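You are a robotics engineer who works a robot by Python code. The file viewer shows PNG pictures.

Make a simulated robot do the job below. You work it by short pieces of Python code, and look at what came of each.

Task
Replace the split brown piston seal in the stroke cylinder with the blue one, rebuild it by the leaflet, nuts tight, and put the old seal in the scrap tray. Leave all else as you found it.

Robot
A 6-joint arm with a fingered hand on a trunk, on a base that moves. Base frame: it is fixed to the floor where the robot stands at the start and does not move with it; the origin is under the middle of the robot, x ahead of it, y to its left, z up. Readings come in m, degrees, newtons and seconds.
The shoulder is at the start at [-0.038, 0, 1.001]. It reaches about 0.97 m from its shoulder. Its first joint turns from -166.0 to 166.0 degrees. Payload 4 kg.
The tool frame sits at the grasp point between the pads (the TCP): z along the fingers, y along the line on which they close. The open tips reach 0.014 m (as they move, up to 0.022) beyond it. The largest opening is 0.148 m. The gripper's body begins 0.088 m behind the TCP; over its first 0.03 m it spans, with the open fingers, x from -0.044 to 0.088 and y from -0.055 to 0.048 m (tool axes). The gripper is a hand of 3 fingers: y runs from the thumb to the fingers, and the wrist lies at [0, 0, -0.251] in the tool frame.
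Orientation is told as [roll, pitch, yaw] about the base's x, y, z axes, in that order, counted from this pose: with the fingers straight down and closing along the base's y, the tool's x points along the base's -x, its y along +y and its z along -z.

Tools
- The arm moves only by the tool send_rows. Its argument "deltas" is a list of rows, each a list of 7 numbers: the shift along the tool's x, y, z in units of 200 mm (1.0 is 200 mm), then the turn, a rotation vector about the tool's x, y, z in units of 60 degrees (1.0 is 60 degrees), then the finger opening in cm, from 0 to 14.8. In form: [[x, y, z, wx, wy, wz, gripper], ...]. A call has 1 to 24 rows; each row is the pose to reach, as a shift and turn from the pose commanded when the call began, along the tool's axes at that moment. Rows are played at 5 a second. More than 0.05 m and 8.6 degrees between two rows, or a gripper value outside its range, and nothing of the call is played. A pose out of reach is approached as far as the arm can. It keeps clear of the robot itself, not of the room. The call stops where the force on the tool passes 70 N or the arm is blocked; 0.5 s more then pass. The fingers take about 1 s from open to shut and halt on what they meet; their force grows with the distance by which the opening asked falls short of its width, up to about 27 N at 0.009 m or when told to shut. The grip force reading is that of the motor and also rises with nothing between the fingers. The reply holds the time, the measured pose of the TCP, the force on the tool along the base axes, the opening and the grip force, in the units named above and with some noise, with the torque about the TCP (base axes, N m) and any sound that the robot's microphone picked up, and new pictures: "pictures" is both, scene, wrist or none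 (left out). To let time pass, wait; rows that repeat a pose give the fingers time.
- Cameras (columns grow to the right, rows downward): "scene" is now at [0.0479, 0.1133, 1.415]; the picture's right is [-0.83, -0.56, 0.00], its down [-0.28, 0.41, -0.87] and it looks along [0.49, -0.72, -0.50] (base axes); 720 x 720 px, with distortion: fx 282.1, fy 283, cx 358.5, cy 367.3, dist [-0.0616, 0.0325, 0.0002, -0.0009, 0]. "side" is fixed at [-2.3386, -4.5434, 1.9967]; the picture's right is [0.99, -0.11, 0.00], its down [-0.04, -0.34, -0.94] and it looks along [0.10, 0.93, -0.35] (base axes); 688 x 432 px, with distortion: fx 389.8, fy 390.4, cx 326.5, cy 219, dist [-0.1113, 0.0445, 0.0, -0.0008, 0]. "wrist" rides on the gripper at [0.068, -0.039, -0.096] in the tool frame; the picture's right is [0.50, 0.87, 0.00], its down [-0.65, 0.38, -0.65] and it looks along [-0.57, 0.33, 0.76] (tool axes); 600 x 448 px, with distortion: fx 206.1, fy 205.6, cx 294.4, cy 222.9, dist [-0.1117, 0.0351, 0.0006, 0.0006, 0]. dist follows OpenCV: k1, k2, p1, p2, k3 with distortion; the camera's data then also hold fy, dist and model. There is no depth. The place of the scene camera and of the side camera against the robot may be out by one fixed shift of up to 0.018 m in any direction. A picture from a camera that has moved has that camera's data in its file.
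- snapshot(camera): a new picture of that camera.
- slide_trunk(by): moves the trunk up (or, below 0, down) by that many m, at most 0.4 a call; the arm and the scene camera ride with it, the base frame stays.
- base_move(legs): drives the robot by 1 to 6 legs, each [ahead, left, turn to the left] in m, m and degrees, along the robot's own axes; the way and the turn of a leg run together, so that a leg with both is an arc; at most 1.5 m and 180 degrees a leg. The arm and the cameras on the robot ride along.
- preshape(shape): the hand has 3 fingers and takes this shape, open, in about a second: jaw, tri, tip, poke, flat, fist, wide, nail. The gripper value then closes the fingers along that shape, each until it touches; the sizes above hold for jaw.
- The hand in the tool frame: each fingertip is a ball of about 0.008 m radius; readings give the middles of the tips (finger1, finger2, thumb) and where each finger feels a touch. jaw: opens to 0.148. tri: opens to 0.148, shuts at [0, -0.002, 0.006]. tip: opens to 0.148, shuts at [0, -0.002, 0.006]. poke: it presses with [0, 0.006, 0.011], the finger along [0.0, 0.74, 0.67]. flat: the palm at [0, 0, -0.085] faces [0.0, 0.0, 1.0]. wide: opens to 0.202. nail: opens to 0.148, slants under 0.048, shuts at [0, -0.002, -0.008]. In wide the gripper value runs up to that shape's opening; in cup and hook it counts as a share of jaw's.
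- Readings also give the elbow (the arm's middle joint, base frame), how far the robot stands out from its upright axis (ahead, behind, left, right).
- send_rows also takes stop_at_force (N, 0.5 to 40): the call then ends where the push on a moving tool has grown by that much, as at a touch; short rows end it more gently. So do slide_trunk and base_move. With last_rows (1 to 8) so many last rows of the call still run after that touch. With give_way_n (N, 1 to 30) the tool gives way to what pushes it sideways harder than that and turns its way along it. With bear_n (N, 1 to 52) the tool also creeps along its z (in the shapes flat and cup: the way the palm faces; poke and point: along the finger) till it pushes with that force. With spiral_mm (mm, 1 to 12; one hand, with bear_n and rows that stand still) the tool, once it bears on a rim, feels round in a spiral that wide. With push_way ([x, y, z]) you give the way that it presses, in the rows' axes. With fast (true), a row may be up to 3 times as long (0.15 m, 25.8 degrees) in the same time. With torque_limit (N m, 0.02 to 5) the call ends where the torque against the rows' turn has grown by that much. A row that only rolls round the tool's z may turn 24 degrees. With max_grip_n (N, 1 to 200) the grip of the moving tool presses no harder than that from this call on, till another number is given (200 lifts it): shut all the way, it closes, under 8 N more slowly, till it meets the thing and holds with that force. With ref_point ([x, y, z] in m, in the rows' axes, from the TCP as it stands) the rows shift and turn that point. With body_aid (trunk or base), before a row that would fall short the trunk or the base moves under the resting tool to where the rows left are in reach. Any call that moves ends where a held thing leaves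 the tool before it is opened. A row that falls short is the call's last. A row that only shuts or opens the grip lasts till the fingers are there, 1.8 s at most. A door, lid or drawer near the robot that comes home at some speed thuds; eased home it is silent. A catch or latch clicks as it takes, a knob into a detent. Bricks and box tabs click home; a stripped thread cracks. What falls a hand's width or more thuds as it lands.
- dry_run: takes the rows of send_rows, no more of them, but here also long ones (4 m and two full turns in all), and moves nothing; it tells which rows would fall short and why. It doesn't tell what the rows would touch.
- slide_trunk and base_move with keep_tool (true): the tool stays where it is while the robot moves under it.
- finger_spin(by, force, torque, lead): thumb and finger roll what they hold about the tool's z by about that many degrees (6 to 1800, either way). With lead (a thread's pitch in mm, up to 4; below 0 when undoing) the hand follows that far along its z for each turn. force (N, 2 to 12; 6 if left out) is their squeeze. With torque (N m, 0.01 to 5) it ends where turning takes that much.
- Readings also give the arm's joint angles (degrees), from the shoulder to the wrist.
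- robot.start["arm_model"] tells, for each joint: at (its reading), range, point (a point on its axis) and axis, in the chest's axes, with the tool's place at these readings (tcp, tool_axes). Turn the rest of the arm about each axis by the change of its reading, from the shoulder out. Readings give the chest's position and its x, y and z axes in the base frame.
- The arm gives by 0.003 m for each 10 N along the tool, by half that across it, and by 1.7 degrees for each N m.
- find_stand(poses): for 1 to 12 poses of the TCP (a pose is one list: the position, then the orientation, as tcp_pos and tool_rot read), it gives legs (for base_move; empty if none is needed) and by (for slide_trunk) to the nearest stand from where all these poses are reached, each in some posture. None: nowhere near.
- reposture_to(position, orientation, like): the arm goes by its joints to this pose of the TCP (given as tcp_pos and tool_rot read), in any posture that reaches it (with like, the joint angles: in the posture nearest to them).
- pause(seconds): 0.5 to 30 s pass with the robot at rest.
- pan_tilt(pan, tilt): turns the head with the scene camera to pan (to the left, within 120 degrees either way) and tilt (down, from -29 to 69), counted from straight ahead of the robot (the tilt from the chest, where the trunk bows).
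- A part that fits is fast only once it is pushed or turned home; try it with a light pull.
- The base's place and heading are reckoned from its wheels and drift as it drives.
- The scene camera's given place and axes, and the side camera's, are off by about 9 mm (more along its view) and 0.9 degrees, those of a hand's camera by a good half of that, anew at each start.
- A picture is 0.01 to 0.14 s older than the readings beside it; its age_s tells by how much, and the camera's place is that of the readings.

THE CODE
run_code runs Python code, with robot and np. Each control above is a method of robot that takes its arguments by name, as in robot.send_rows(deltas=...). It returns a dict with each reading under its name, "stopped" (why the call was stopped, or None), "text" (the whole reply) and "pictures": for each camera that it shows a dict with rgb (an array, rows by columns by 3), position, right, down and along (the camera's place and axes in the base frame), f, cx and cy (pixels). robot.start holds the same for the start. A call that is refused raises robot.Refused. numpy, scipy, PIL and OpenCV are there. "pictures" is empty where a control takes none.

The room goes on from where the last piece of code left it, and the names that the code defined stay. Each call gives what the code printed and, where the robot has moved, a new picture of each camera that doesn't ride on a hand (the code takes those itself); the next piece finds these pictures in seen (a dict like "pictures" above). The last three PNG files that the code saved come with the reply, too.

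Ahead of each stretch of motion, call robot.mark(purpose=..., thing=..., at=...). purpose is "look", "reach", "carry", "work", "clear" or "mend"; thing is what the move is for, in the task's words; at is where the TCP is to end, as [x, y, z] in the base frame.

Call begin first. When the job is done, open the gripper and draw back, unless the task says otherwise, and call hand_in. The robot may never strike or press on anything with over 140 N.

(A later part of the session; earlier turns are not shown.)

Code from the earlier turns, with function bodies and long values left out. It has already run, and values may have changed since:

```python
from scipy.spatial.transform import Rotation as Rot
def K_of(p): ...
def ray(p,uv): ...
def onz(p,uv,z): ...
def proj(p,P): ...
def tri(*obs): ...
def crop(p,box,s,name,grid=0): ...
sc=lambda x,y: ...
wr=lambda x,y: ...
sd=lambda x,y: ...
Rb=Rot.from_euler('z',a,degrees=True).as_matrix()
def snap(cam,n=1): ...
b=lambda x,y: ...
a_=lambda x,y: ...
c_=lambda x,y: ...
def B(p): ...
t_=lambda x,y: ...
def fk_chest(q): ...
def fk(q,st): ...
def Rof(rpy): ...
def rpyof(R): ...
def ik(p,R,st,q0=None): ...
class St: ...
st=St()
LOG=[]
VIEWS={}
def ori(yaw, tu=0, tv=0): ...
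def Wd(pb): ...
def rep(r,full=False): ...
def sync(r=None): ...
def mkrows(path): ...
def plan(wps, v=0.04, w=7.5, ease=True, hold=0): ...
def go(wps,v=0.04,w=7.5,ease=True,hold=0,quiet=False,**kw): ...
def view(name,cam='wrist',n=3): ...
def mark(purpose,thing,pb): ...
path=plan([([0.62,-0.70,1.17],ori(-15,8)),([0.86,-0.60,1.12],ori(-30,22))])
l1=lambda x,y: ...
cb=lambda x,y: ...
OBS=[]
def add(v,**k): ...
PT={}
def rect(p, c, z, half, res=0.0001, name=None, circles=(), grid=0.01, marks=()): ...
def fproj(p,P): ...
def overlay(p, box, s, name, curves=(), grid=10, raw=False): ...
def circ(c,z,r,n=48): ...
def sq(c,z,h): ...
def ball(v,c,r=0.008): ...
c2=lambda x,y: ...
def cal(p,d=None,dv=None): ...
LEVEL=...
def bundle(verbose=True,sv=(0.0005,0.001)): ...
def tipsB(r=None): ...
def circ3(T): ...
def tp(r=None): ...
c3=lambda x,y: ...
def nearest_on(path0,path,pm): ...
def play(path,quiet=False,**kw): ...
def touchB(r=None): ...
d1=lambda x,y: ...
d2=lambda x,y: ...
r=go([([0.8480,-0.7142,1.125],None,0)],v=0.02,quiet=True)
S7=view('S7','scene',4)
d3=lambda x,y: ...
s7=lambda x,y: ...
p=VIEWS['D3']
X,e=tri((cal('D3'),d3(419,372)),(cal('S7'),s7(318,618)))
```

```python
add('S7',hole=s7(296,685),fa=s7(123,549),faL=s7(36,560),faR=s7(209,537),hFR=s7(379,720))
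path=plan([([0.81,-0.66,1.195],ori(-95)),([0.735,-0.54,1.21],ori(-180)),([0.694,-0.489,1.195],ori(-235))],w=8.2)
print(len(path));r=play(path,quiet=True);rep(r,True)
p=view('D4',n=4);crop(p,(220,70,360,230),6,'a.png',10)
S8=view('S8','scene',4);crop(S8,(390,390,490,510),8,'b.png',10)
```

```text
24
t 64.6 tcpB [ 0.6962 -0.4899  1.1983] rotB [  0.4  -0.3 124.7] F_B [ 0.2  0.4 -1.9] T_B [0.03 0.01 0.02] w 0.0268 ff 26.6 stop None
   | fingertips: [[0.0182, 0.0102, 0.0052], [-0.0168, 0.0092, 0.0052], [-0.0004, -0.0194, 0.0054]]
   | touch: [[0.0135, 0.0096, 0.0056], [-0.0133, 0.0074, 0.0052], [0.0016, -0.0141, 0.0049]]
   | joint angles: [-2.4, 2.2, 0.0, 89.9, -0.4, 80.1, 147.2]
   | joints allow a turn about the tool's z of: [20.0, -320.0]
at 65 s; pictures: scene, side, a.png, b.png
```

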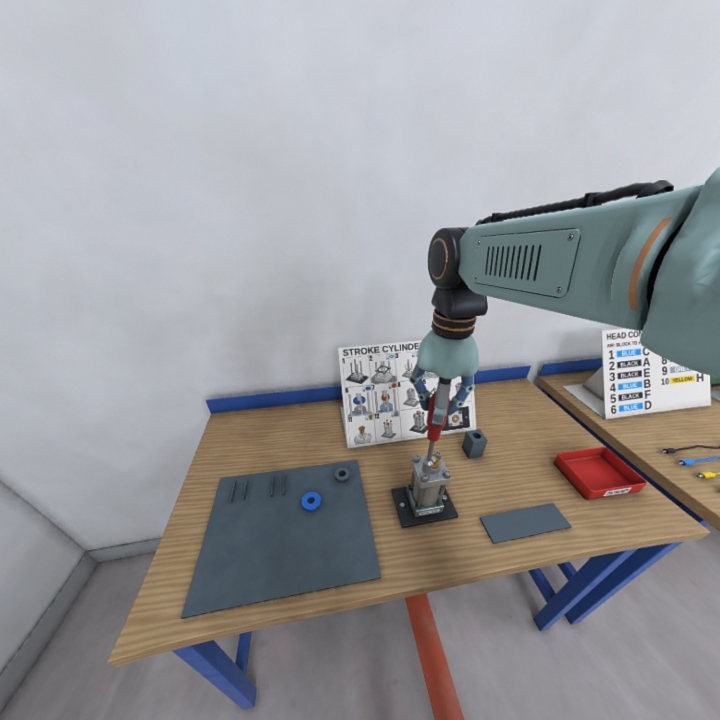

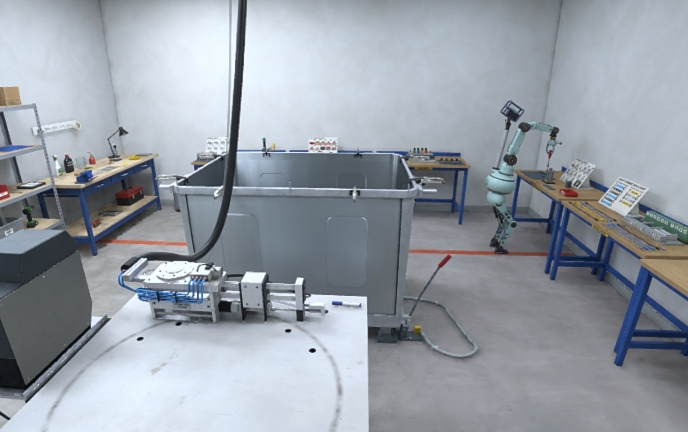

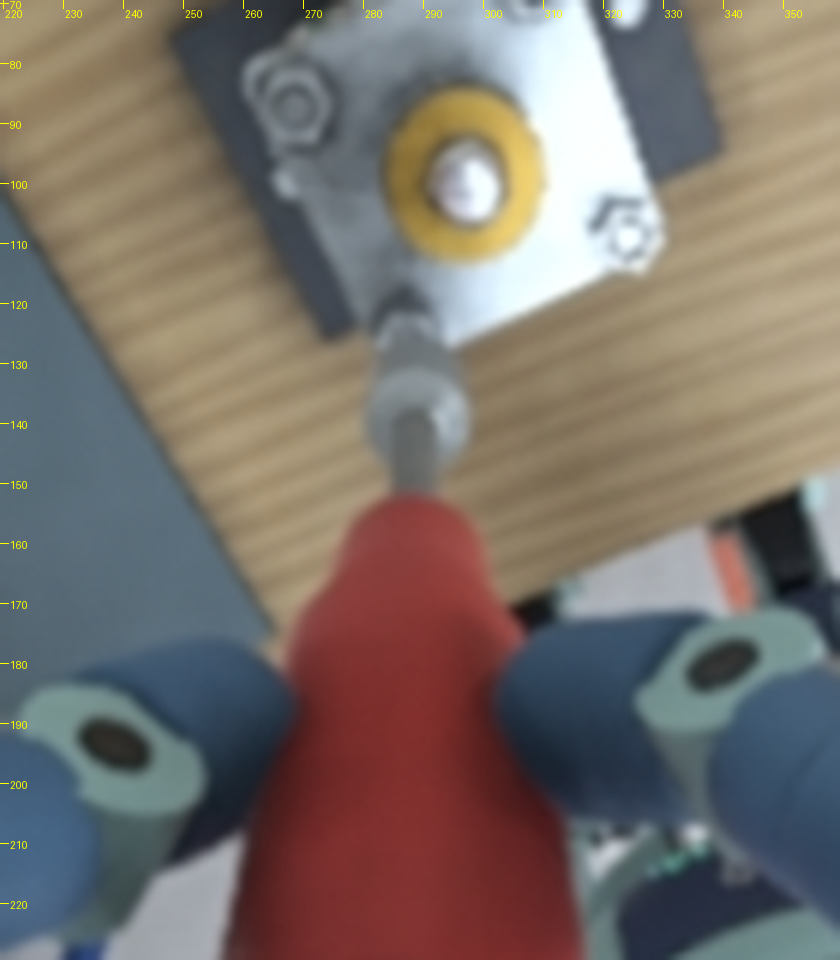

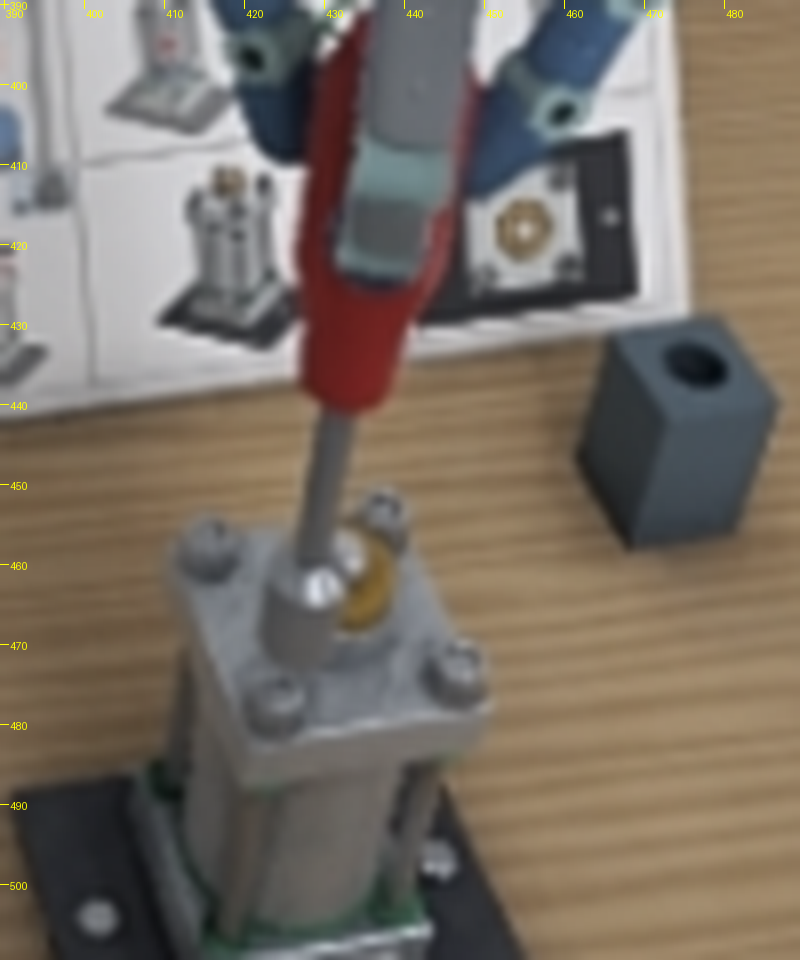

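```python
s8=lambda x,y:(390+x/8-.5,390+y/8-.5)
add('D4',nBL=d3(295,105),nFR=d3(628,237),rod=d3(466,186),plFL=d3(326,343),plBL=d3(168,38),plFR=d3(724,153))
add('S8',nFL=s8(276,697),nFR=s8(457,663),nBL=s8(210,545),nBR=s8(384,507),boltL=s8(97,917),boltR=s8(439,860),fa=s8(524,229),hole=s8(695,364),plBL=s8(12,792))
c6=c3
add('C6',nFR=c6(269,146),ring=c6(136,743),plFL=c6(569,318))
add('C5',boltR=c3(88,59),boltL=c3(548,266),plFL=c3(713,99),matBR=c3(553,746),ring=c3(764,736))
LEVEL[2].append('plBL')
OBS[:]=[o for o in OBS if o[1] not in('hBot',)]
bundle(['nFL','nFR','nBL','nBR','rod','matBR','m2BL','plFR','plFL','hole','ring','blue'])
for v,s_,o1,o2 in(('D4','S8',d3(417,420),s8(305,590)),('D4','S8',d3(416,372),s8(295,645))):
    X,e=tri((cal(v),o1),(cal(s_),o2));p=VIEWS[v];print(B(X),e,p['Rt'].T@(X-p['tcp']))
for v in VIEWS:
    p=VIEWS[v]
    if p['cam']=='wrist': print(v,B(p['position']-p['Rt']@np.array([0.068,-0.039,-0.096]))-B(p['tcp']))
```

```text
cost 73.04618510468597
wrist [ 4.9363  4.1246 -3.5258] [0.1072 0.5179 0.46  ] sd [0.3988 0.7835 1.0826]
scene [-18.6444   5.1522 -13.0044] [-0.6701 -0.7303 -0.0128] sd [1.618  2.0765 1.6895]
 tool C2b [ 0.8 -1.3]
 tool C2b [ 4.1 -0.9]
 tool C2b [-1.2 -1.2]
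{'C1': [-0.5, 0.2, 0.7], 'C2': [0.1, 0.6, -0.4], 'C3': [0.4, 0.5, -0.2], 'C5': [-0.3, 0.5, 0.3], 'C6': [0.4, -0.4, -0.0], 'D1': [0.1, 0.3, -0.2], 'D2': [0.1, -0.6, 0.1], 'D4': [-0.1, 0.3, 0.2], 'L1': [0.1, -1.3, -0.3], 'S1': [-0.0, 0.1, -0.1], 'S7': [-0.0, 0.1, -0.0], 'S8': [-0.0, -0.2, 0.1], 'W1': [-0.4, -0.2, 0.0]}
blue [ 0.7697 -0.2396  0.8764] [1.1 1.2 1.9] [('S1', [0.2, 0.3]), ('C1', [0.1, 0.2])]
hole [ 0.8486 -0.714   0.9335] [0.7 0.7 1.7] [('S1', [-0.0, -0.1]), ('L1', [0.1, -0.1]), ('C2', [0.0, -0.1]), ('C1', [-0.2, -0.0]), ('D1', [-0.1, 0.4]), ('D2', [0.1, -0.1]), ('S7', [-0.2, -0.2]), ('S8', [0.0, 0.1])]
m2BL [ 0.6603 -0.6335  0.8653] [0.5 0.7 1.5] [('S1', [-0.5, -0.3]), ('W1', [-0.7, 0.0]), ('C1', [0.8, -0.3]), ('C2', [-0.7, -0.1])]
matBR [ 0.8805 -0.3748  0.8652] [0.8 0.7 1.6] [('S1', [-0.1, 0.3]), ('L1', [-0.2, -0.2]), ('C1', [0.4, 0.4]), ('C2', [-0.0, -0.3]), ('C3', [-0.3, 0.4]), ('D1', [0.3, -0.0]), ('C5', [-0.7, -0.1])]
nBL [ 0.7477 -0.4882  1.012 ] [0.5 0.4 1.4] [('S1', [0.1, 0.0]), ('C1', [-0.5, -0.1]), ('C3', [0.2, 0.2]), ('D4', [-0.2, 0.3]), ('S8', [-0.0, -0.9])]
nBR [ 0.7479 -0.5406  1.0124] [0.5 0.5 1.5] [('S1', [-0.0, 0.0]), ('C1', [-0.0, 0.1]), ('S8', [-0.1, 0.3])]
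nFL [ 0.6953 -0.4881  1.0126] [0.4 0.4 1.4] [('S1', [-0.3, 0.3]), ('C1', [-0.5, -0.1]), ('C2', [-0.0, 0.3]), ('C3', [0.3, -0.2]), ('S8', [-0.1, -0.6])]
nFR [ 0.6952 -0.5405  1.0122] [0.4 0.4 1.4] [('S1', [-0.2, -0.1]), ('C1', [-0.1, 0.1]), ('C2', [0.1, 0.0]), ('D4', [-0.1, 0.2]), ('S8', [0.4, -0.1]), ('C6', [0.0, -0.0])]
plFL [ 0.6718 -0.4444  0.8677] [0.5 0.5 1.6] [('S1', [-0.1, -0.0]), ('W1', [0.3, -0.3]), ('C1', [-0.6, 0.1]), ('C2', [0.5, -0.0]), ('C3', [0.1, 0.0]), ('D4', [0.2, 0.1]), ('C6', [0.2, -0.3]), ('C5', [-0.0, 0.4])]
plFR [ 0.6713 -0.5843  0.8676] [0.5 0.5 1.6] [('S1', [0.2, 0.3]), ('W1', [0.3, -0.1]), ('C1', [0.0, -0.3]), ('C2', [0.0, 0.8]), ('D4', [0.2, -0.3])]
ring [ 0.8321 -0.3241  0.8803] [1.4 1.  2. ] [('C2', [0.2, -0.1]), ('S1', [-0.0, 0.3]), ('C3', [0.1, 0.1]), ('C6', [0.2, -0.0]), ('C5', [-0.9, 0.3])]
rod [ 0.7221 -0.5141  1.0297] [0.4 0.4 1.4] [('S1', [-0.1, -0.1]), ('C1', [0.2, -0.1]), ('C2', [-0.3, -0.1]), ('D4', [-0.1, -0.1])]
[ 0.6924 -0.4891  1.0575] [0.0001, 0.0001] [-0.002   0.0016  0.1409]
[ 0.6942 -0.4901  1.0333] [0.0002, 0.0002] [-0.0001  0.0005  0.165 ]
W1 [0.0019 0.0004 0.0006]
L1 [ 0.0004 -0.0017  0.0015]
C1 [ 0.0013 -0.0004  0.0026]
C2 [ 0.0014 -0.0007  0.0001]
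C2b [ 0.0013 -0.0007  0.0002]
C3 [ 0.0006 -0.002  -0.0012]
C4 [ 0.0015 -0.0002 -0.0002]
C5 [ 0.0007 -0.001   0.0003]
C6 [ 0.0011 -0.0005  0.002 ]
C7 [ 0.0007 -0.0011  0.0012]
D1 [0.0007 0.0007 0.0002]
D2 [ 0.001  -0.0002  0.0022]
D3 [ 0.0006 -0.0021  0.0004]
D4 [0.0007 0.001  0.0011]
at 65 s; pictures: none, as the robot has not moved
```

```python
MNT=np.array([0.068,-0.039,-0.096])
A0=np.array([[0.4987,0.8668,0],[-0.6554,0.3768,-0.6545],[-0.5672,0.3267,0.756]]).T  # camera axes in the tool frame
U_,_,V_=np.linalg.svd(A0);A0=U_@V_
MNT=np.array([0.0683,-0.0388,-0.0962])
def campose(p):
    if isinstance(p,str): p=VIEWS[p]
    A=np.array([p['right'],p['down'],p['along']]).T;U_,_,V_=np.linalg.svd(A);A=U_@V_
    R=A@A0.T;return p['position']-R@MNT,R
def tcirc(v,c,r,n=40):
    P,R=campose(v);t=np.linspace(0,2*np.pi,n+1)
    return (P+np.c_[c[0]+r*np.cos(t),c[1]+r*np.sin(t),np.full(n+1,c[2])]@R.T)@Rb
P,R=campose('D4');print(B(P),rpyof(Rb.T@R))
def sock(v,x,y,L): return [tcirc(v,(x,y,L),0.0095),tcirc(v,(x*.85,y*.85,L-0.023),0.0095),tcirc(v,(x*.4,y*.4,0.066),0.0095)]
nut=lambda n,z=1.013:circ(B(PT[n]),z,0.0075)
overlay('D4',(260,100,320,170),14,'a.png',sock('D4',0.001,0,0.160)+[nut('nFL')],5)
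overlay('S8',(405,425,455,490),14,'b.png',sock('D4',0.001,0,0.160)+[nut('nFL')],5)
overlay('S7',(460,390,505,445),14,'c.png',sock('D3',0.001,0,0.160),5)
```

```text
[ 0.697  -0.4888  1.1991] [  0.3292  -0.2146 124.8855]
at 65 s; pictures: a.png, b.png, c.png
```

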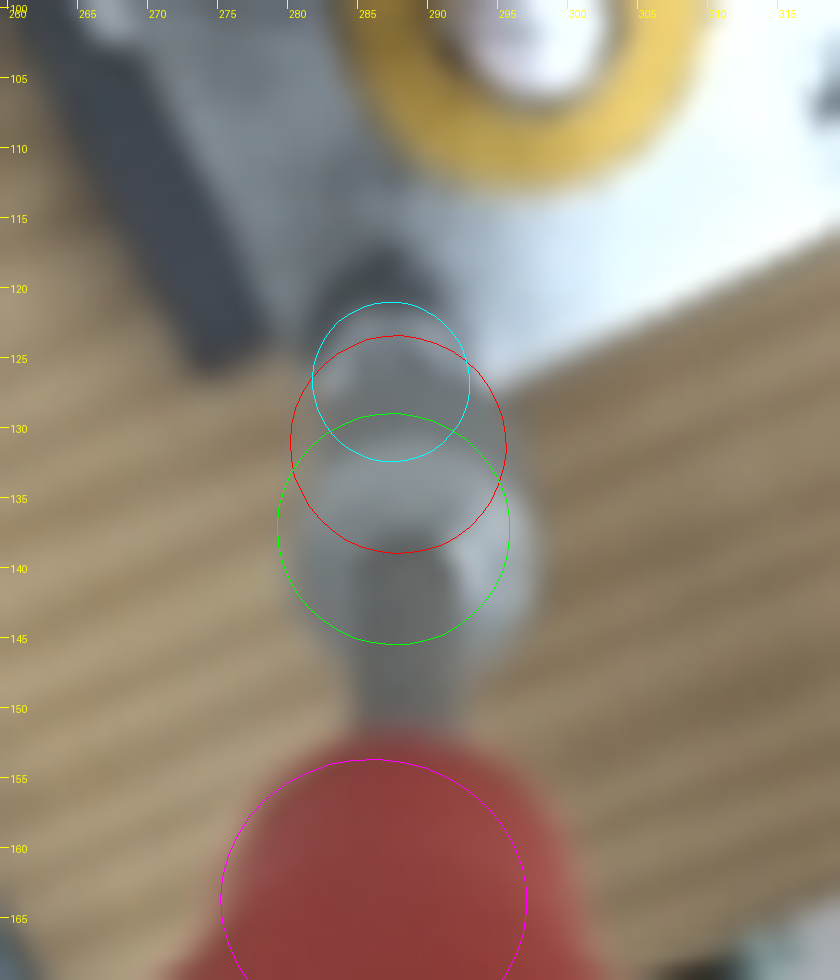

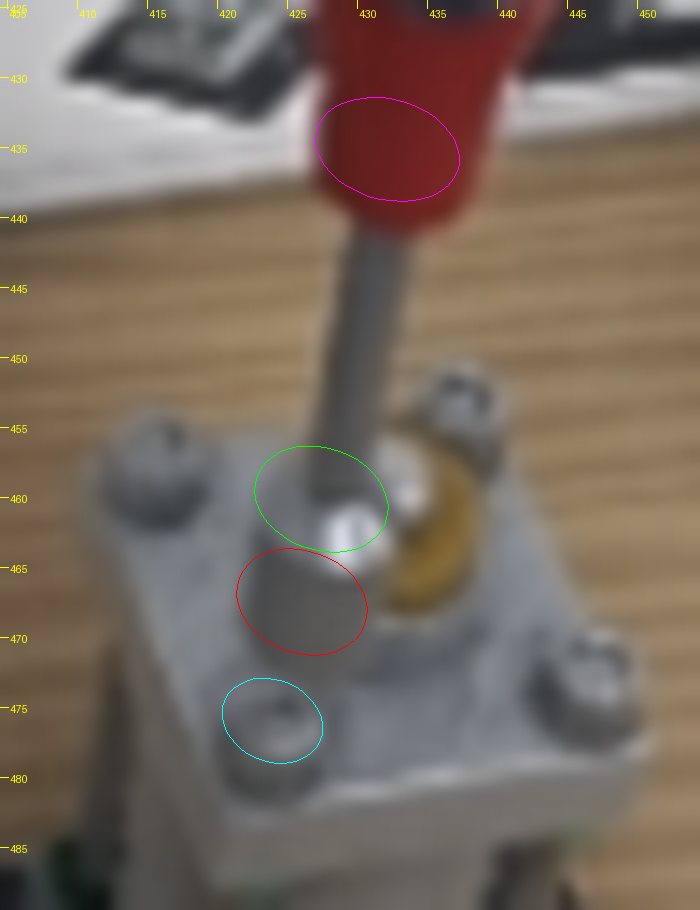

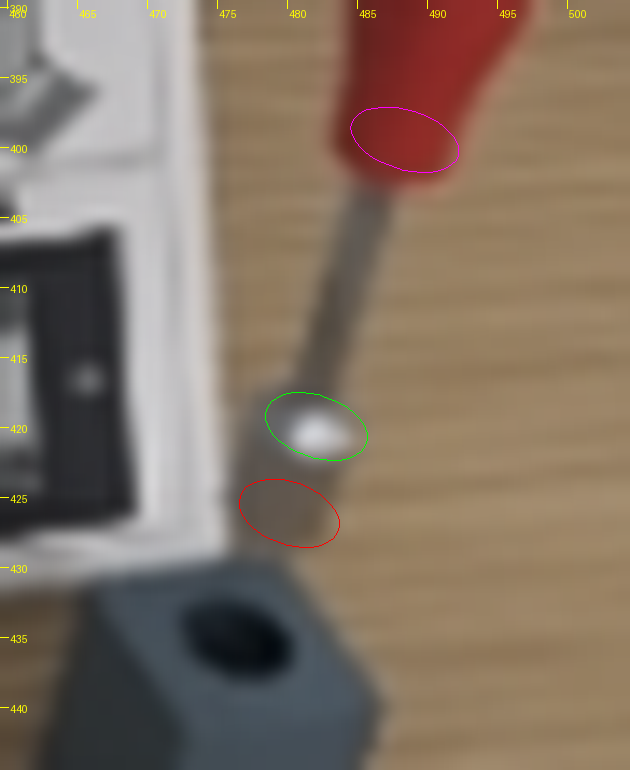

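```python
def here():
    p=robot.snapshot(camera='wrist')['pictures']['wrist'];st.p,st.R=campose(p);return B(st.p)
def true():
    p=robot.snapshot(camera='wrist')['pictures']['wrist'];P,R=campose(p);print('   cam-pose',B(P),rpyof(Rb.T@R).round(2));return P,R
NUT={k:B(PT['n'+k])[:2] for k in('FL','FR','BL','BR')};CY=np.mean(list(NUT.values()),0);print(NUT,CY)
SK=np.array([0.0002,0.0021,0.163])
def over(c,z,R,t): return np.r_[c,z]-Rb.T@R@np.array([t[0],t[1],0])
here();R=ori(-240)
mark('work','front left nut',over(NUT['FL'],1.168,R,SK))
go([(over(NUT['FL'],1.183,R,SK),R)],v=0.008,quiet=True);true();here()
r=go([(over(NUT['FL'],1.182,R,SK),R),(over(NUT['FL'],1.164,R,SK),R)],v=0.003,ease=False,stop_at_force=3,quiet=True);rep(r,True);true()
p=view('D5',n=3);crop(p,(240,90,340,190),9,'a.png',10)
S9=view('S9','scene',3);crop(S9,(400,420,470,510),10,'b.png',10)
```

```text
{'FL': array([ 0.6953, -0.4881]), 'FR': array([ 0.6952, -0.5405]), 'BL': array([ 0.7477, -0.4882]), 'BR': array([ 0.7479, -0.5406])} [ 0.7215 -0.5143]
   cam-pose [ 0.6971 -0.4877  1.1843] [  0.06   0.07 120.  ]
t 67.1 tcpB [ 0.6962 -0.4879  1.1748] rotB [  0.1   0.  120. ] F_B [ 0.1  0.7 -0.8] T_B [0.   0.   0.01] w 0.0271 ff 26.5 stop stopped in row 5: the force on the tool changed by as much as was asked; the commanded pose now lies on the row's line, as far along as the tool got
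   | fingertips: [[0.0173, 0.011, 0.0043], [-0.0173, 0.01, 0.0052], [-0.0004, -0.0194, 0.0054]]
   | touch: [[0.0134, 0.0088, 0.0047], [-0.0135, 0.0068, 0.0049], [0.0015, -0.0145, 0.0054]]
   | joint angles: [-2.7, 2.4, 0.0, 93.5, -0.5, 75.9, 152.4]
   | joints allow a turn about the tool's z of: [20.0, -320.0]
   | stopped in row 5: the force on the tool changed by as much as was asked; the commanded pose now lies on the row's line, as far along as the tool got
   cam-pose [ 0.6969 -0.4862  1.1756] [  0.07   0.06 120.01]
at 67 s; pictures: scene, side, a.png, b.png
```

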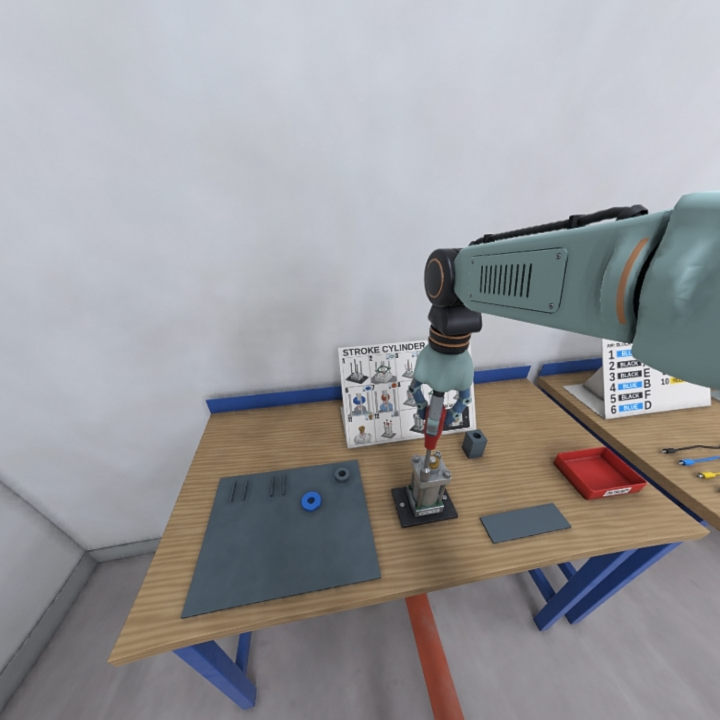

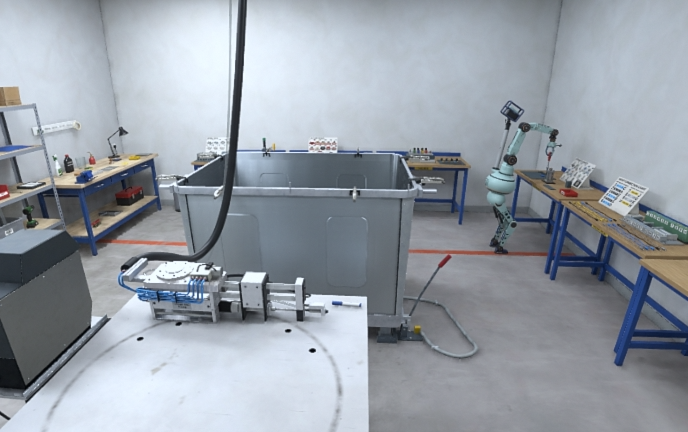

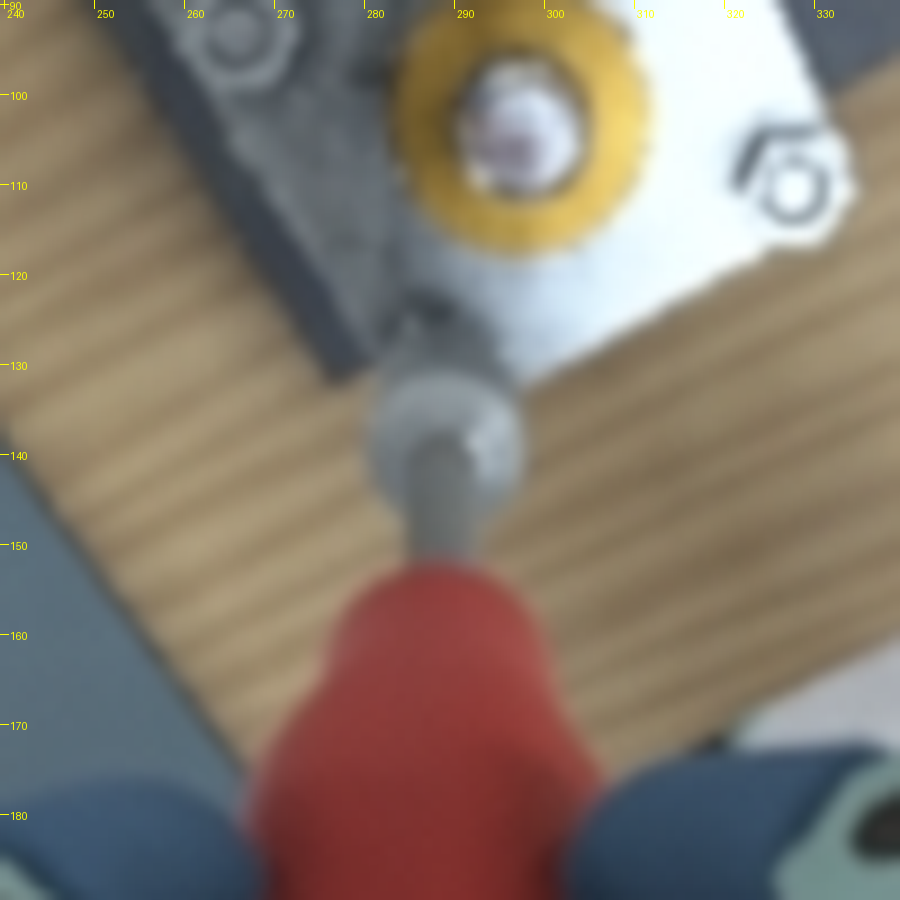

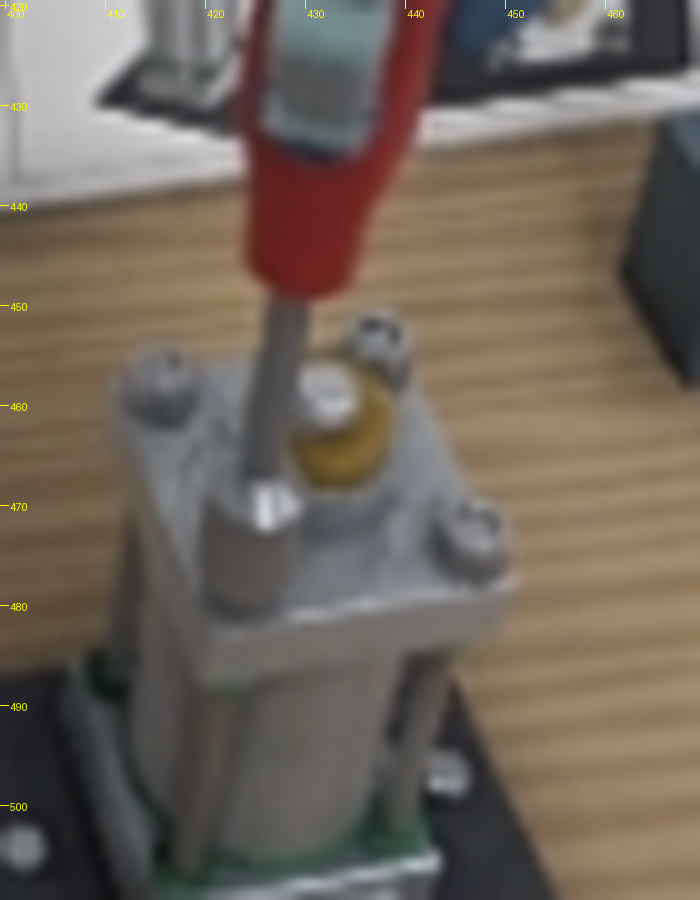

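```python
def yawB(R): return rpyof(Rb.T@R)[2]
def rollpath(deg,step,t=(0,0),dz=0,g=None,ease=False):
    # roll by deg (anticlockwise from above positive) about the vertical through tool point t
    n=int(np.ceil(abs(deg)/step));c=st.p+st.R@np.array([t[0],t[1],0]);out=[]
    fr=np.arange(1,n+1)/n
    for f in fr:
        R=st.R@Rot.from_euler('z',-deg*f,degrees=True).as_matrix()
        out.append((c-R@np.array([t[0],t[1],0])-st.R[:,2]*dz*f,R,st.g if g is None else g))
    return out
r=play(rollpath(60,6,SK),bear_n=4,quiet=True);rep(r,True);true()
p=view('D6',n=3);crop(p,(240,90,340,190),9,'a.png',10)
S9=view('S9','scene',3);crop(S9,(400,420,470,510),10,'b.png',10)
```

```text
t 69.6 tcpB [ 0.694  -0.4859  1.172 ] rotB [ -0.1   0.  179.7] F_B [-0.8 -0.5  3.7] T_B [ 0.03  0.01 -0.09] w 0.0272 ff 26.9 stop None
   | fingertips: [[0.0154, 0.0123, 0.0035], [-0.018, 0.0083, 0.0054], [-0.0004, -0.0194, 0.0054]]
   | touch: [[0.011, 0.0096, 0.0043], [-0.0145, 0.0049, 0.0046], [-0.0005, -0.0142, 0.0053]]
   | joint angles: [-2.8, 2.0, 0.0, 94.4, -0.3, 75.2, 92.7]
   | joints allow a turn about the tool's z of: [80.0, -260.0]
   cam-pose [ 0.6936 -0.4841  1.1732] [ -0.19   0.12 179.87]
at 70 s; pictures: scene, side, a.png, b.png
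```

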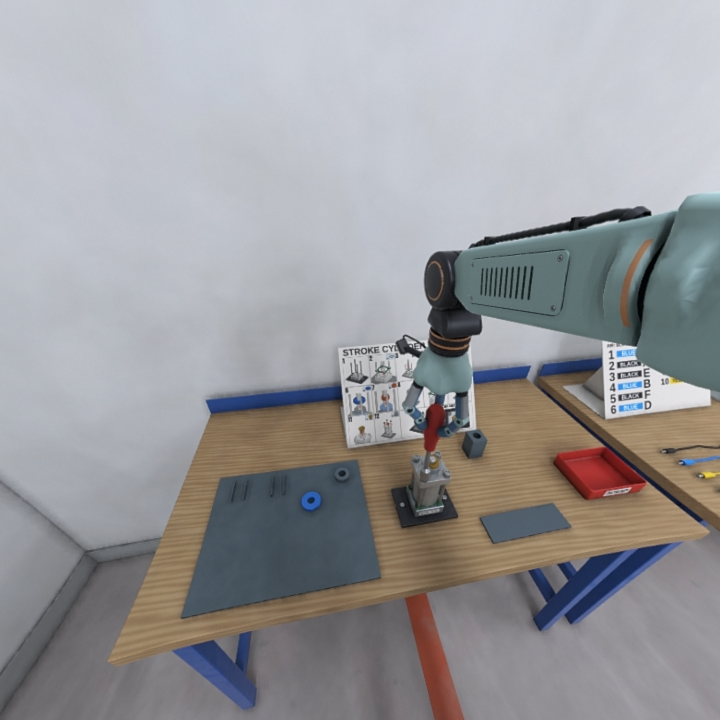

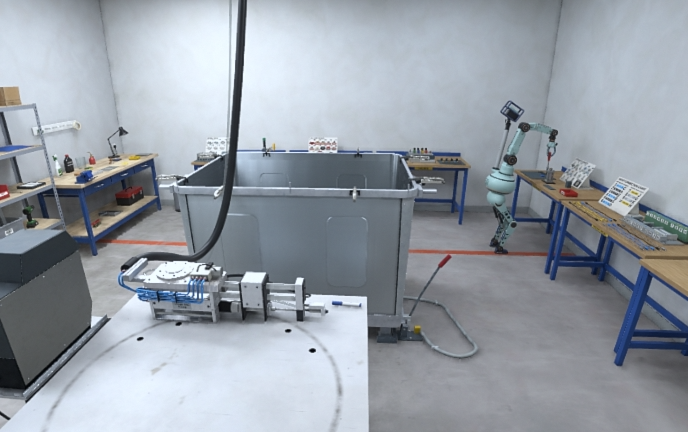

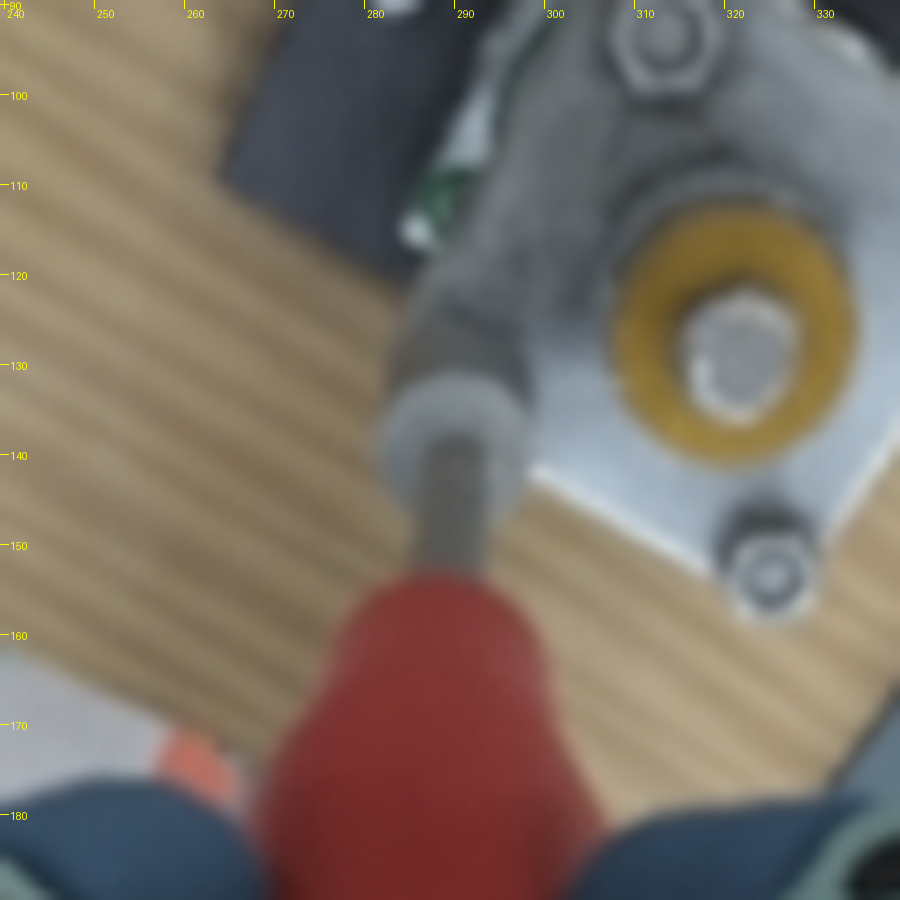

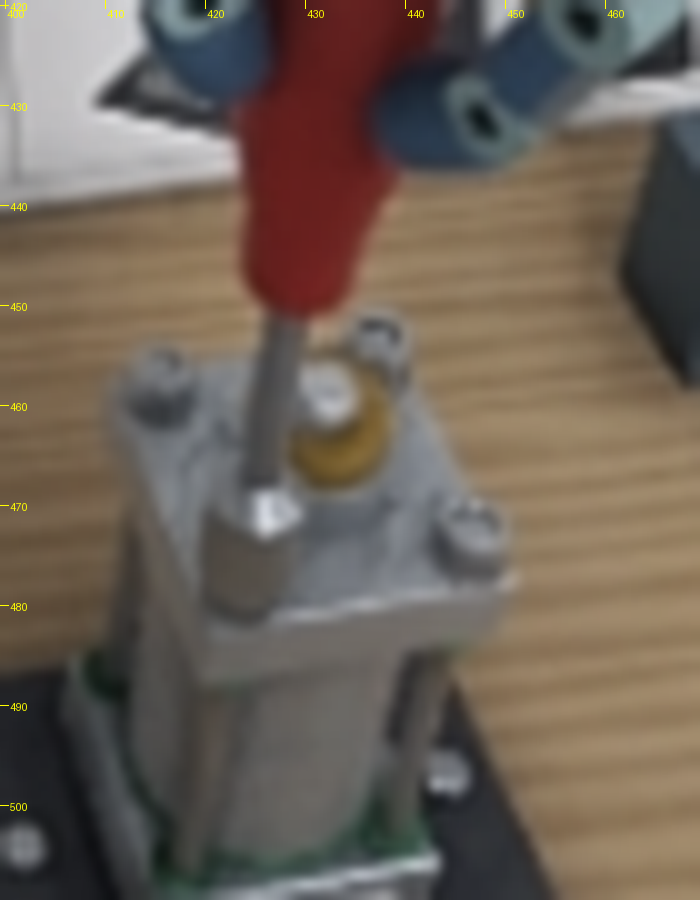

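```python
for i in range(3):
    r=play(rollpath(20,7,SK),bear_n=4,quiet=True);rep(r);print(r['fingertips'],r['touch'])
p=view('D6',n=3);crop(p,(240,90,340,190),9,'a.png',10)
S9=view('S9','scene',3);crop(S9,(400,420,470,510),10,'b.png',10)
```

```text
t 70.7 tcpB [ 0.6943 -0.4855  1.1701] rotB [   0.     0.3 -160.4] F_B [-0.2  0.2 -0.7] T_B [-0.01 -0.06  0.  ] w 0.0269 ff 27.1 stop None
   | touch: [[0.0182, 0.0058, 0.0048], [-0.0085, 0.0092, 0.0042], [0.0023, -0.0142, 0.0045]]
   | joints allow a turn about the tool's z of: [100.0, -240.0]
[[0.0229, 0.0066, 0.0053], [-0.0113, 0.0123, 0.0038], [-0.0004, -0.0194, 0.0054]] [[0.0182, 0.0058, 0.0048], [-0.0085, 0.0092, 0.0042], [0.0023, -0.0142, 0.0045]]
t 71.8 tcpB [ 0.6917 -0.4863  1.1657] rotB [   0.3    0.2 -140.2] F_B [-0.8 -0.7  0.2] T_B [-0.04  0.05 -0.03] w 0.027 ff 26.7 stop None
   | touch: [[0.0122, 0.01, 0.0048], [-0.0137, 0.0056, 0.0053], [-0.0004, -0.0139, 0.0048]]
   | joints allow a turn about the tool's z of: [120.0, -220.0]
[[0.0158, 0.0121, 0.0043], [-0.0182, 0.0076, 0.0048], [-0.0004, -0.0194, 0.0054]] [[0.0122, 0.01, 0.0048], [-0.0137, 0.0056, 0.0053], [-0.0004, -0.0139, 0.0048]]
t 72.9 tcpB [ 0.6928 -0.4862  1.1641] rotB [   0.2    0.  -120.2] F_B [-0.1 -0.7  0.1] T_B [-0.03 -0.02  0.02] w 0.027 ff 27.0 stop None
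   | touch: [[0.0125, 0.0084, 0.0049], [-0.0139, 0.005, 0.0045], [-0.0005, -0.0138, 0.0055]]
   | joints allow a turn about the tool's z of: [140.0, -200.0]
[[0.0172, 0.0113, 0.0051], [-0.0169, 0.009, 0.0043], [-0.0004, -0.0194, 0.0054]] [[0.0125, 0.0084, 0.0049], [-0.0139, 0.005, 0.0045], [-0.0005, -0.0138, 0.0055]]
at 73 s; pictures: scene, side, a.png, b.png
```

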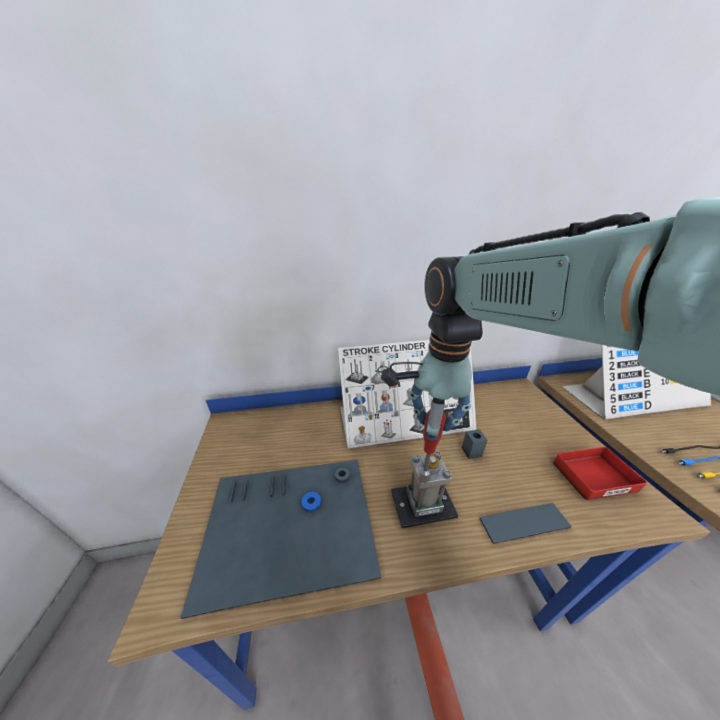

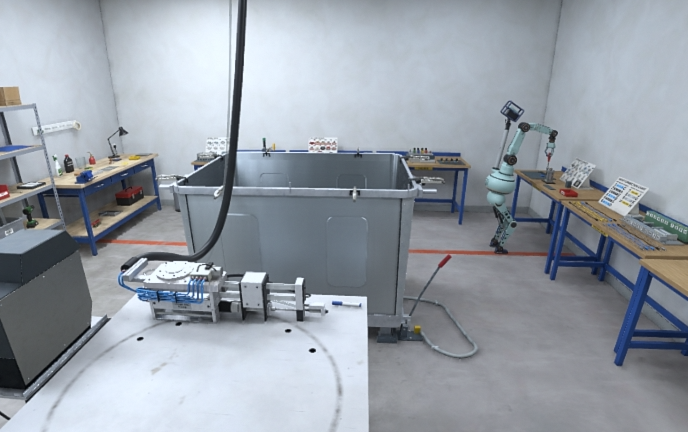

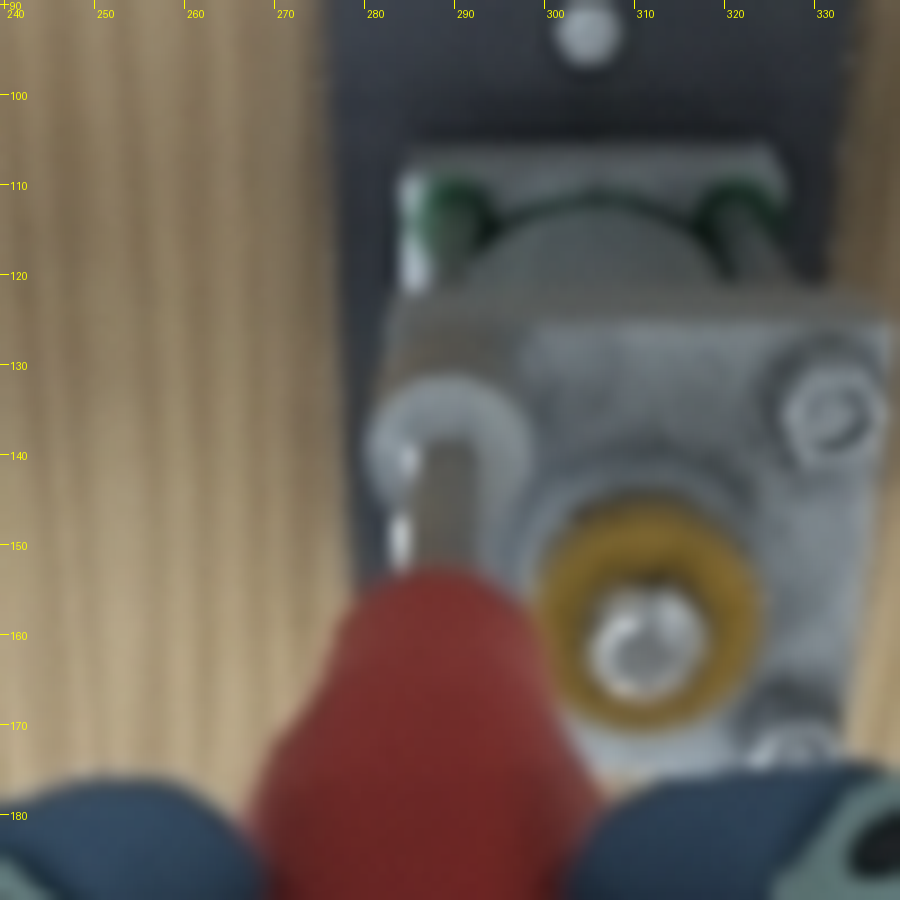

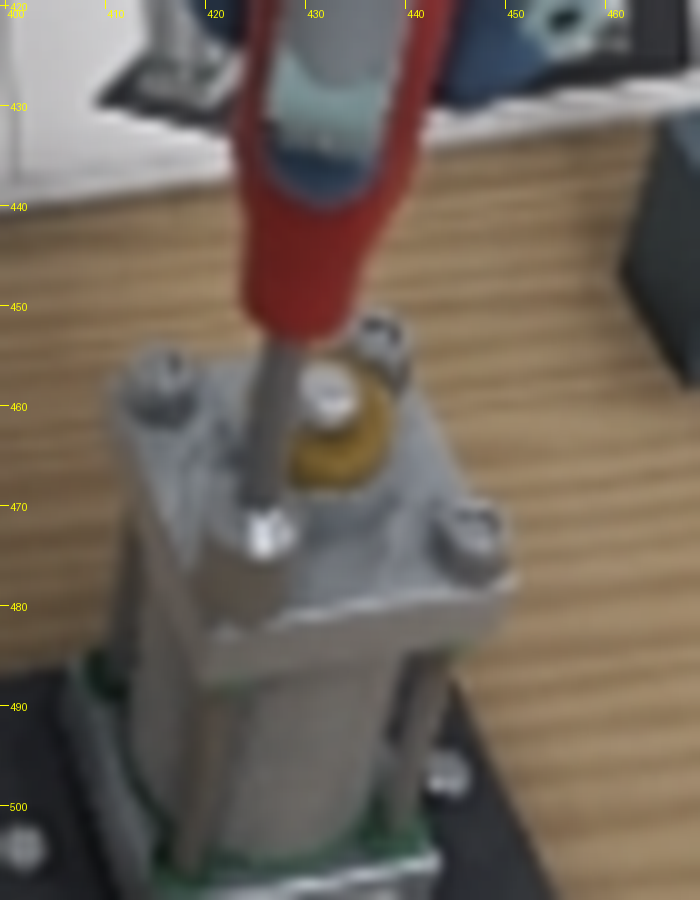

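```python
def rollto(yaw,step=24,g=None):
    # pure rolls about the tool's z to the unwrapped bench yaw
    d=yaw-st.yaw;n=max(1,int(np.ceil(abs(d)/step-1e-9)))
    rows=[[0,0,0,0,0,-d*(i+1)/n/60,st.g if g is None else g] for i in range(n)]
    return rows,d
def roll(yaw,step=23.9,g=None,pre=(),**kw):
    rows,d=rollto(yaw,step,g);rows=[[0,0,0,0,0,0,x] for x in pre]+rows
    r=robot.send_rows(deltas=rows,**kw);st.r=r;st.g=rows[-1][6];LOG.append({k:v for k,v in r.items() if k!='pictures'})
    if r['stopped']:
        y=yawB(Rof(r['tool_rot']));st.yaw=y+360*round((-88-r['joint angles'][6]-y)/360);st.R=ori(st.yaw)
    else: st.R=st.R@Rot.from_euler('z',-d,degrees=True).as_matrix();st.yaw=yaw
    return r
def grip(g,n=1,**kw):
    r=robot.send_rows(deltas=[[0,0,0,0,0,0,g]]*n,**kw);st.r=r;st.g=g;return r
here();st.yaw=-120
go([([*NUT['FL'],1.167],ori(-120))],quiet=True)
r=roll(72);rep(r,True)
r=grip(3.3);rep(r,True);tp()
p=view('D7',n=2);crop(p,(220,90,360,290),5,'a.png',10)
```

```text
t 75.8 tcpB [ 0.6935 -0.4882  1.1642] rotB [ 0.1  0.  72. ] F_B [ 1.4 -0.3  0.4] T_B [-0.03  0.   -0.04] w 0.0271 ff 27.3 stop None
   | fingertips: [[0.0181, 0.0102, 0.0054], [-0.0158, 0.0101, 0.0048], [-0.0004, -0.0194, 0.0054]]
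   | touch: [[0.0133, 0.0085, 0.0047], [-0.0134, 0.0072, 0.005], [0.0013, -0.014, 0.0045]]
   | joint angles: [-2.5, 2.4, 0.0, 95.1, -0.5, 74.3, -159.8]
   | joints allow a turn about the tool's z of: [330.0, -10.0]
t 76.8 tcpB [ 0.6934 -0.4882  1.1642] rotB [ 0.   0.1 71.8] F_B [-0.7 -0.  -0.3] T_B [-0.01 -0.01  0.02] w 0.0326 ff 0.0 stop None
   | mean force: [0.03, -0.27, -0.23]
   | fingertips: [[0.0198, 0.0123, 0.0055], [-0.0189, 0.0115, 0.0064], [0.0002, -0.0223, 0.0049]]
   | joint angles: [-2.5, 2.4, 0.0, 95.1, -0.4, 74.3, -159.7]
   | joints allow a turn about the tool's z of: [330.0, -10.0]
   tips z [1.1587 1.1578 1.1593] centre B [ 0.6929 -0.4888] centre tool [0.0007 0.0003] r 0.0226
at 77 s; pictures: scene, side, a.png
```

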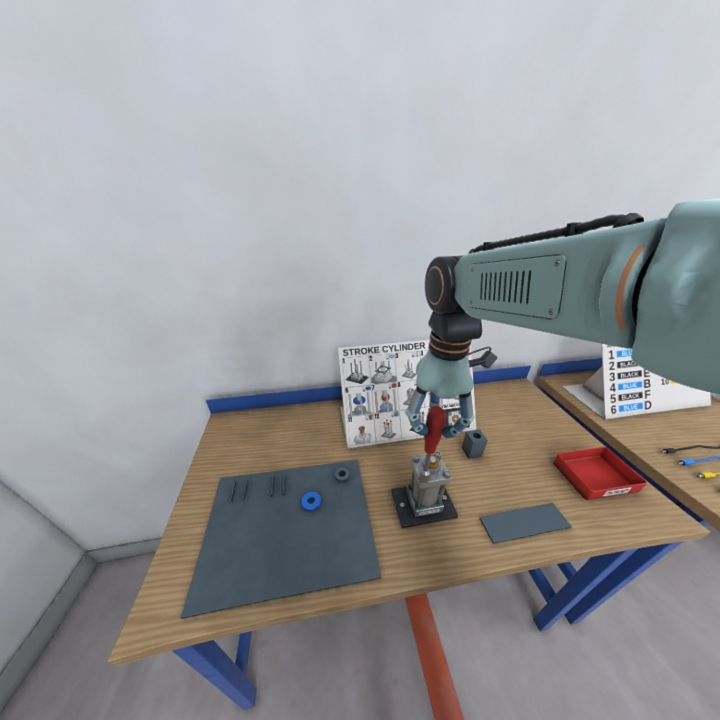

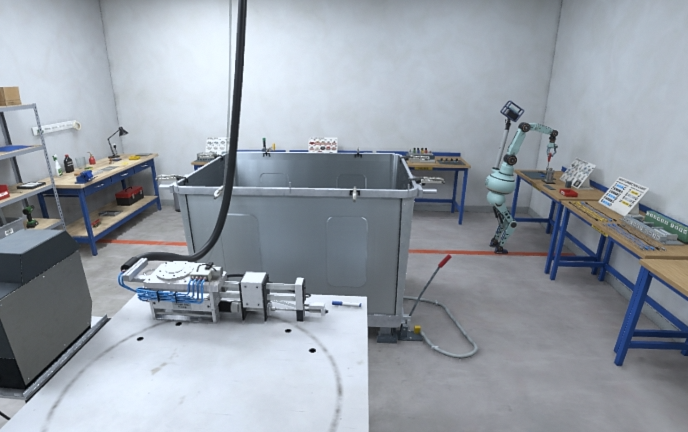

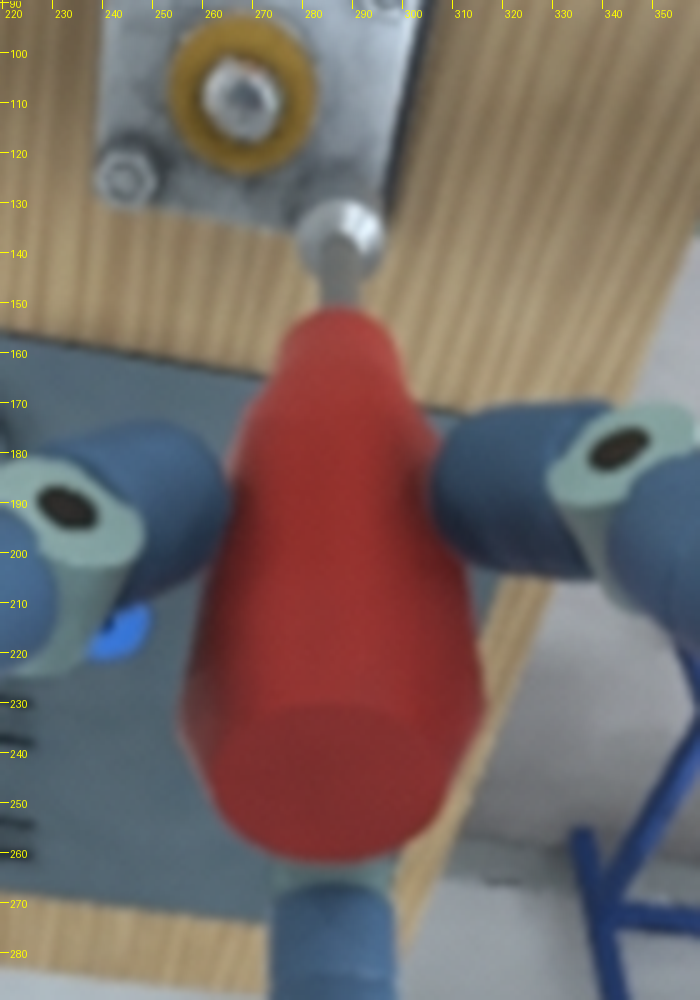

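```python
r=roll(-248,g=3.8);rep(r)
r=roll(72,g=0,pre=[0]);rep(r,True)
here()
mark('look','front left nut',[*NUT['FL'],1.2])
go([([NUT['FL'][0],NUT['FL'][1],1.195],None),([NUT['FL'][0]+.012,NUT['FL'][1]-.012,1.215],None)],v=0.012)
p=view('D8',n=4);crop(p,(240,80,340,190),9,'a.png',10)
S10=view('S10','scene',6);crop(S10,(400,430,470,510),12,'b.png',10)
crop(VIEWS['S7'],(400,430,470,510),12,'c.png',10)
```

```text
t 79.9 tcpB [ 0.6934 -0.4878  1.1642] rotB [ -0.1  -0.2 112. ] F_B [ 0.3  1.1 -0.5] T_B [ 0.    0.   -0.03] w 0.0381 ff 0.1 stop None
   | joints allow a turn about the tool's z of: [10.0, -330.0]
t 83.6 tcpB [ 0.6933 -0.4878  1.164 ] rotB [ 0.2  0.  72.1] F_B [-0.1  0.3  0.2] T_B [-0.02  0.02 -0.03] w 0.0312 ff 26.8 stop None
   | fingertips: [[0.0183, 0.0103, 0.0038], [-0.0182, 0.0107, 0.0031], [-0.0011, -0.0192, 0.0042]]
   | touch: [[0.0137, 0.0085, 0.0046], [-0.0151, 0.0057, 0.0038], [0.0001, -0.0157, 0.0043]]
   | joint angles: [-2.5, 2.4, 0.0, 95.0, -0.3, 74.4, -160.0]
   | joints allow a turn about the tool's z of: [330.0, -10.0]
t 85.3 tcpB [ 0.7061 -0.4982  1.2158] rotB [ 0.2  0.  71.9] F_B [-0.3 -0.6 -0.9] T_B [ 0.   -0.02  0.02] w 0.0311 ff 27.0 stop None
   | touch: [[0.0138, 0.0094, 0.0041], [-0.0146, 0.0074, 0.0045], [-0.0004, -0.0146, 0.0037]]
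   | joints allow a turn about the tool's z of: [330.0, -10.0]
at 85 s; pictures: scene, side, a.png, b.png, c.png
```

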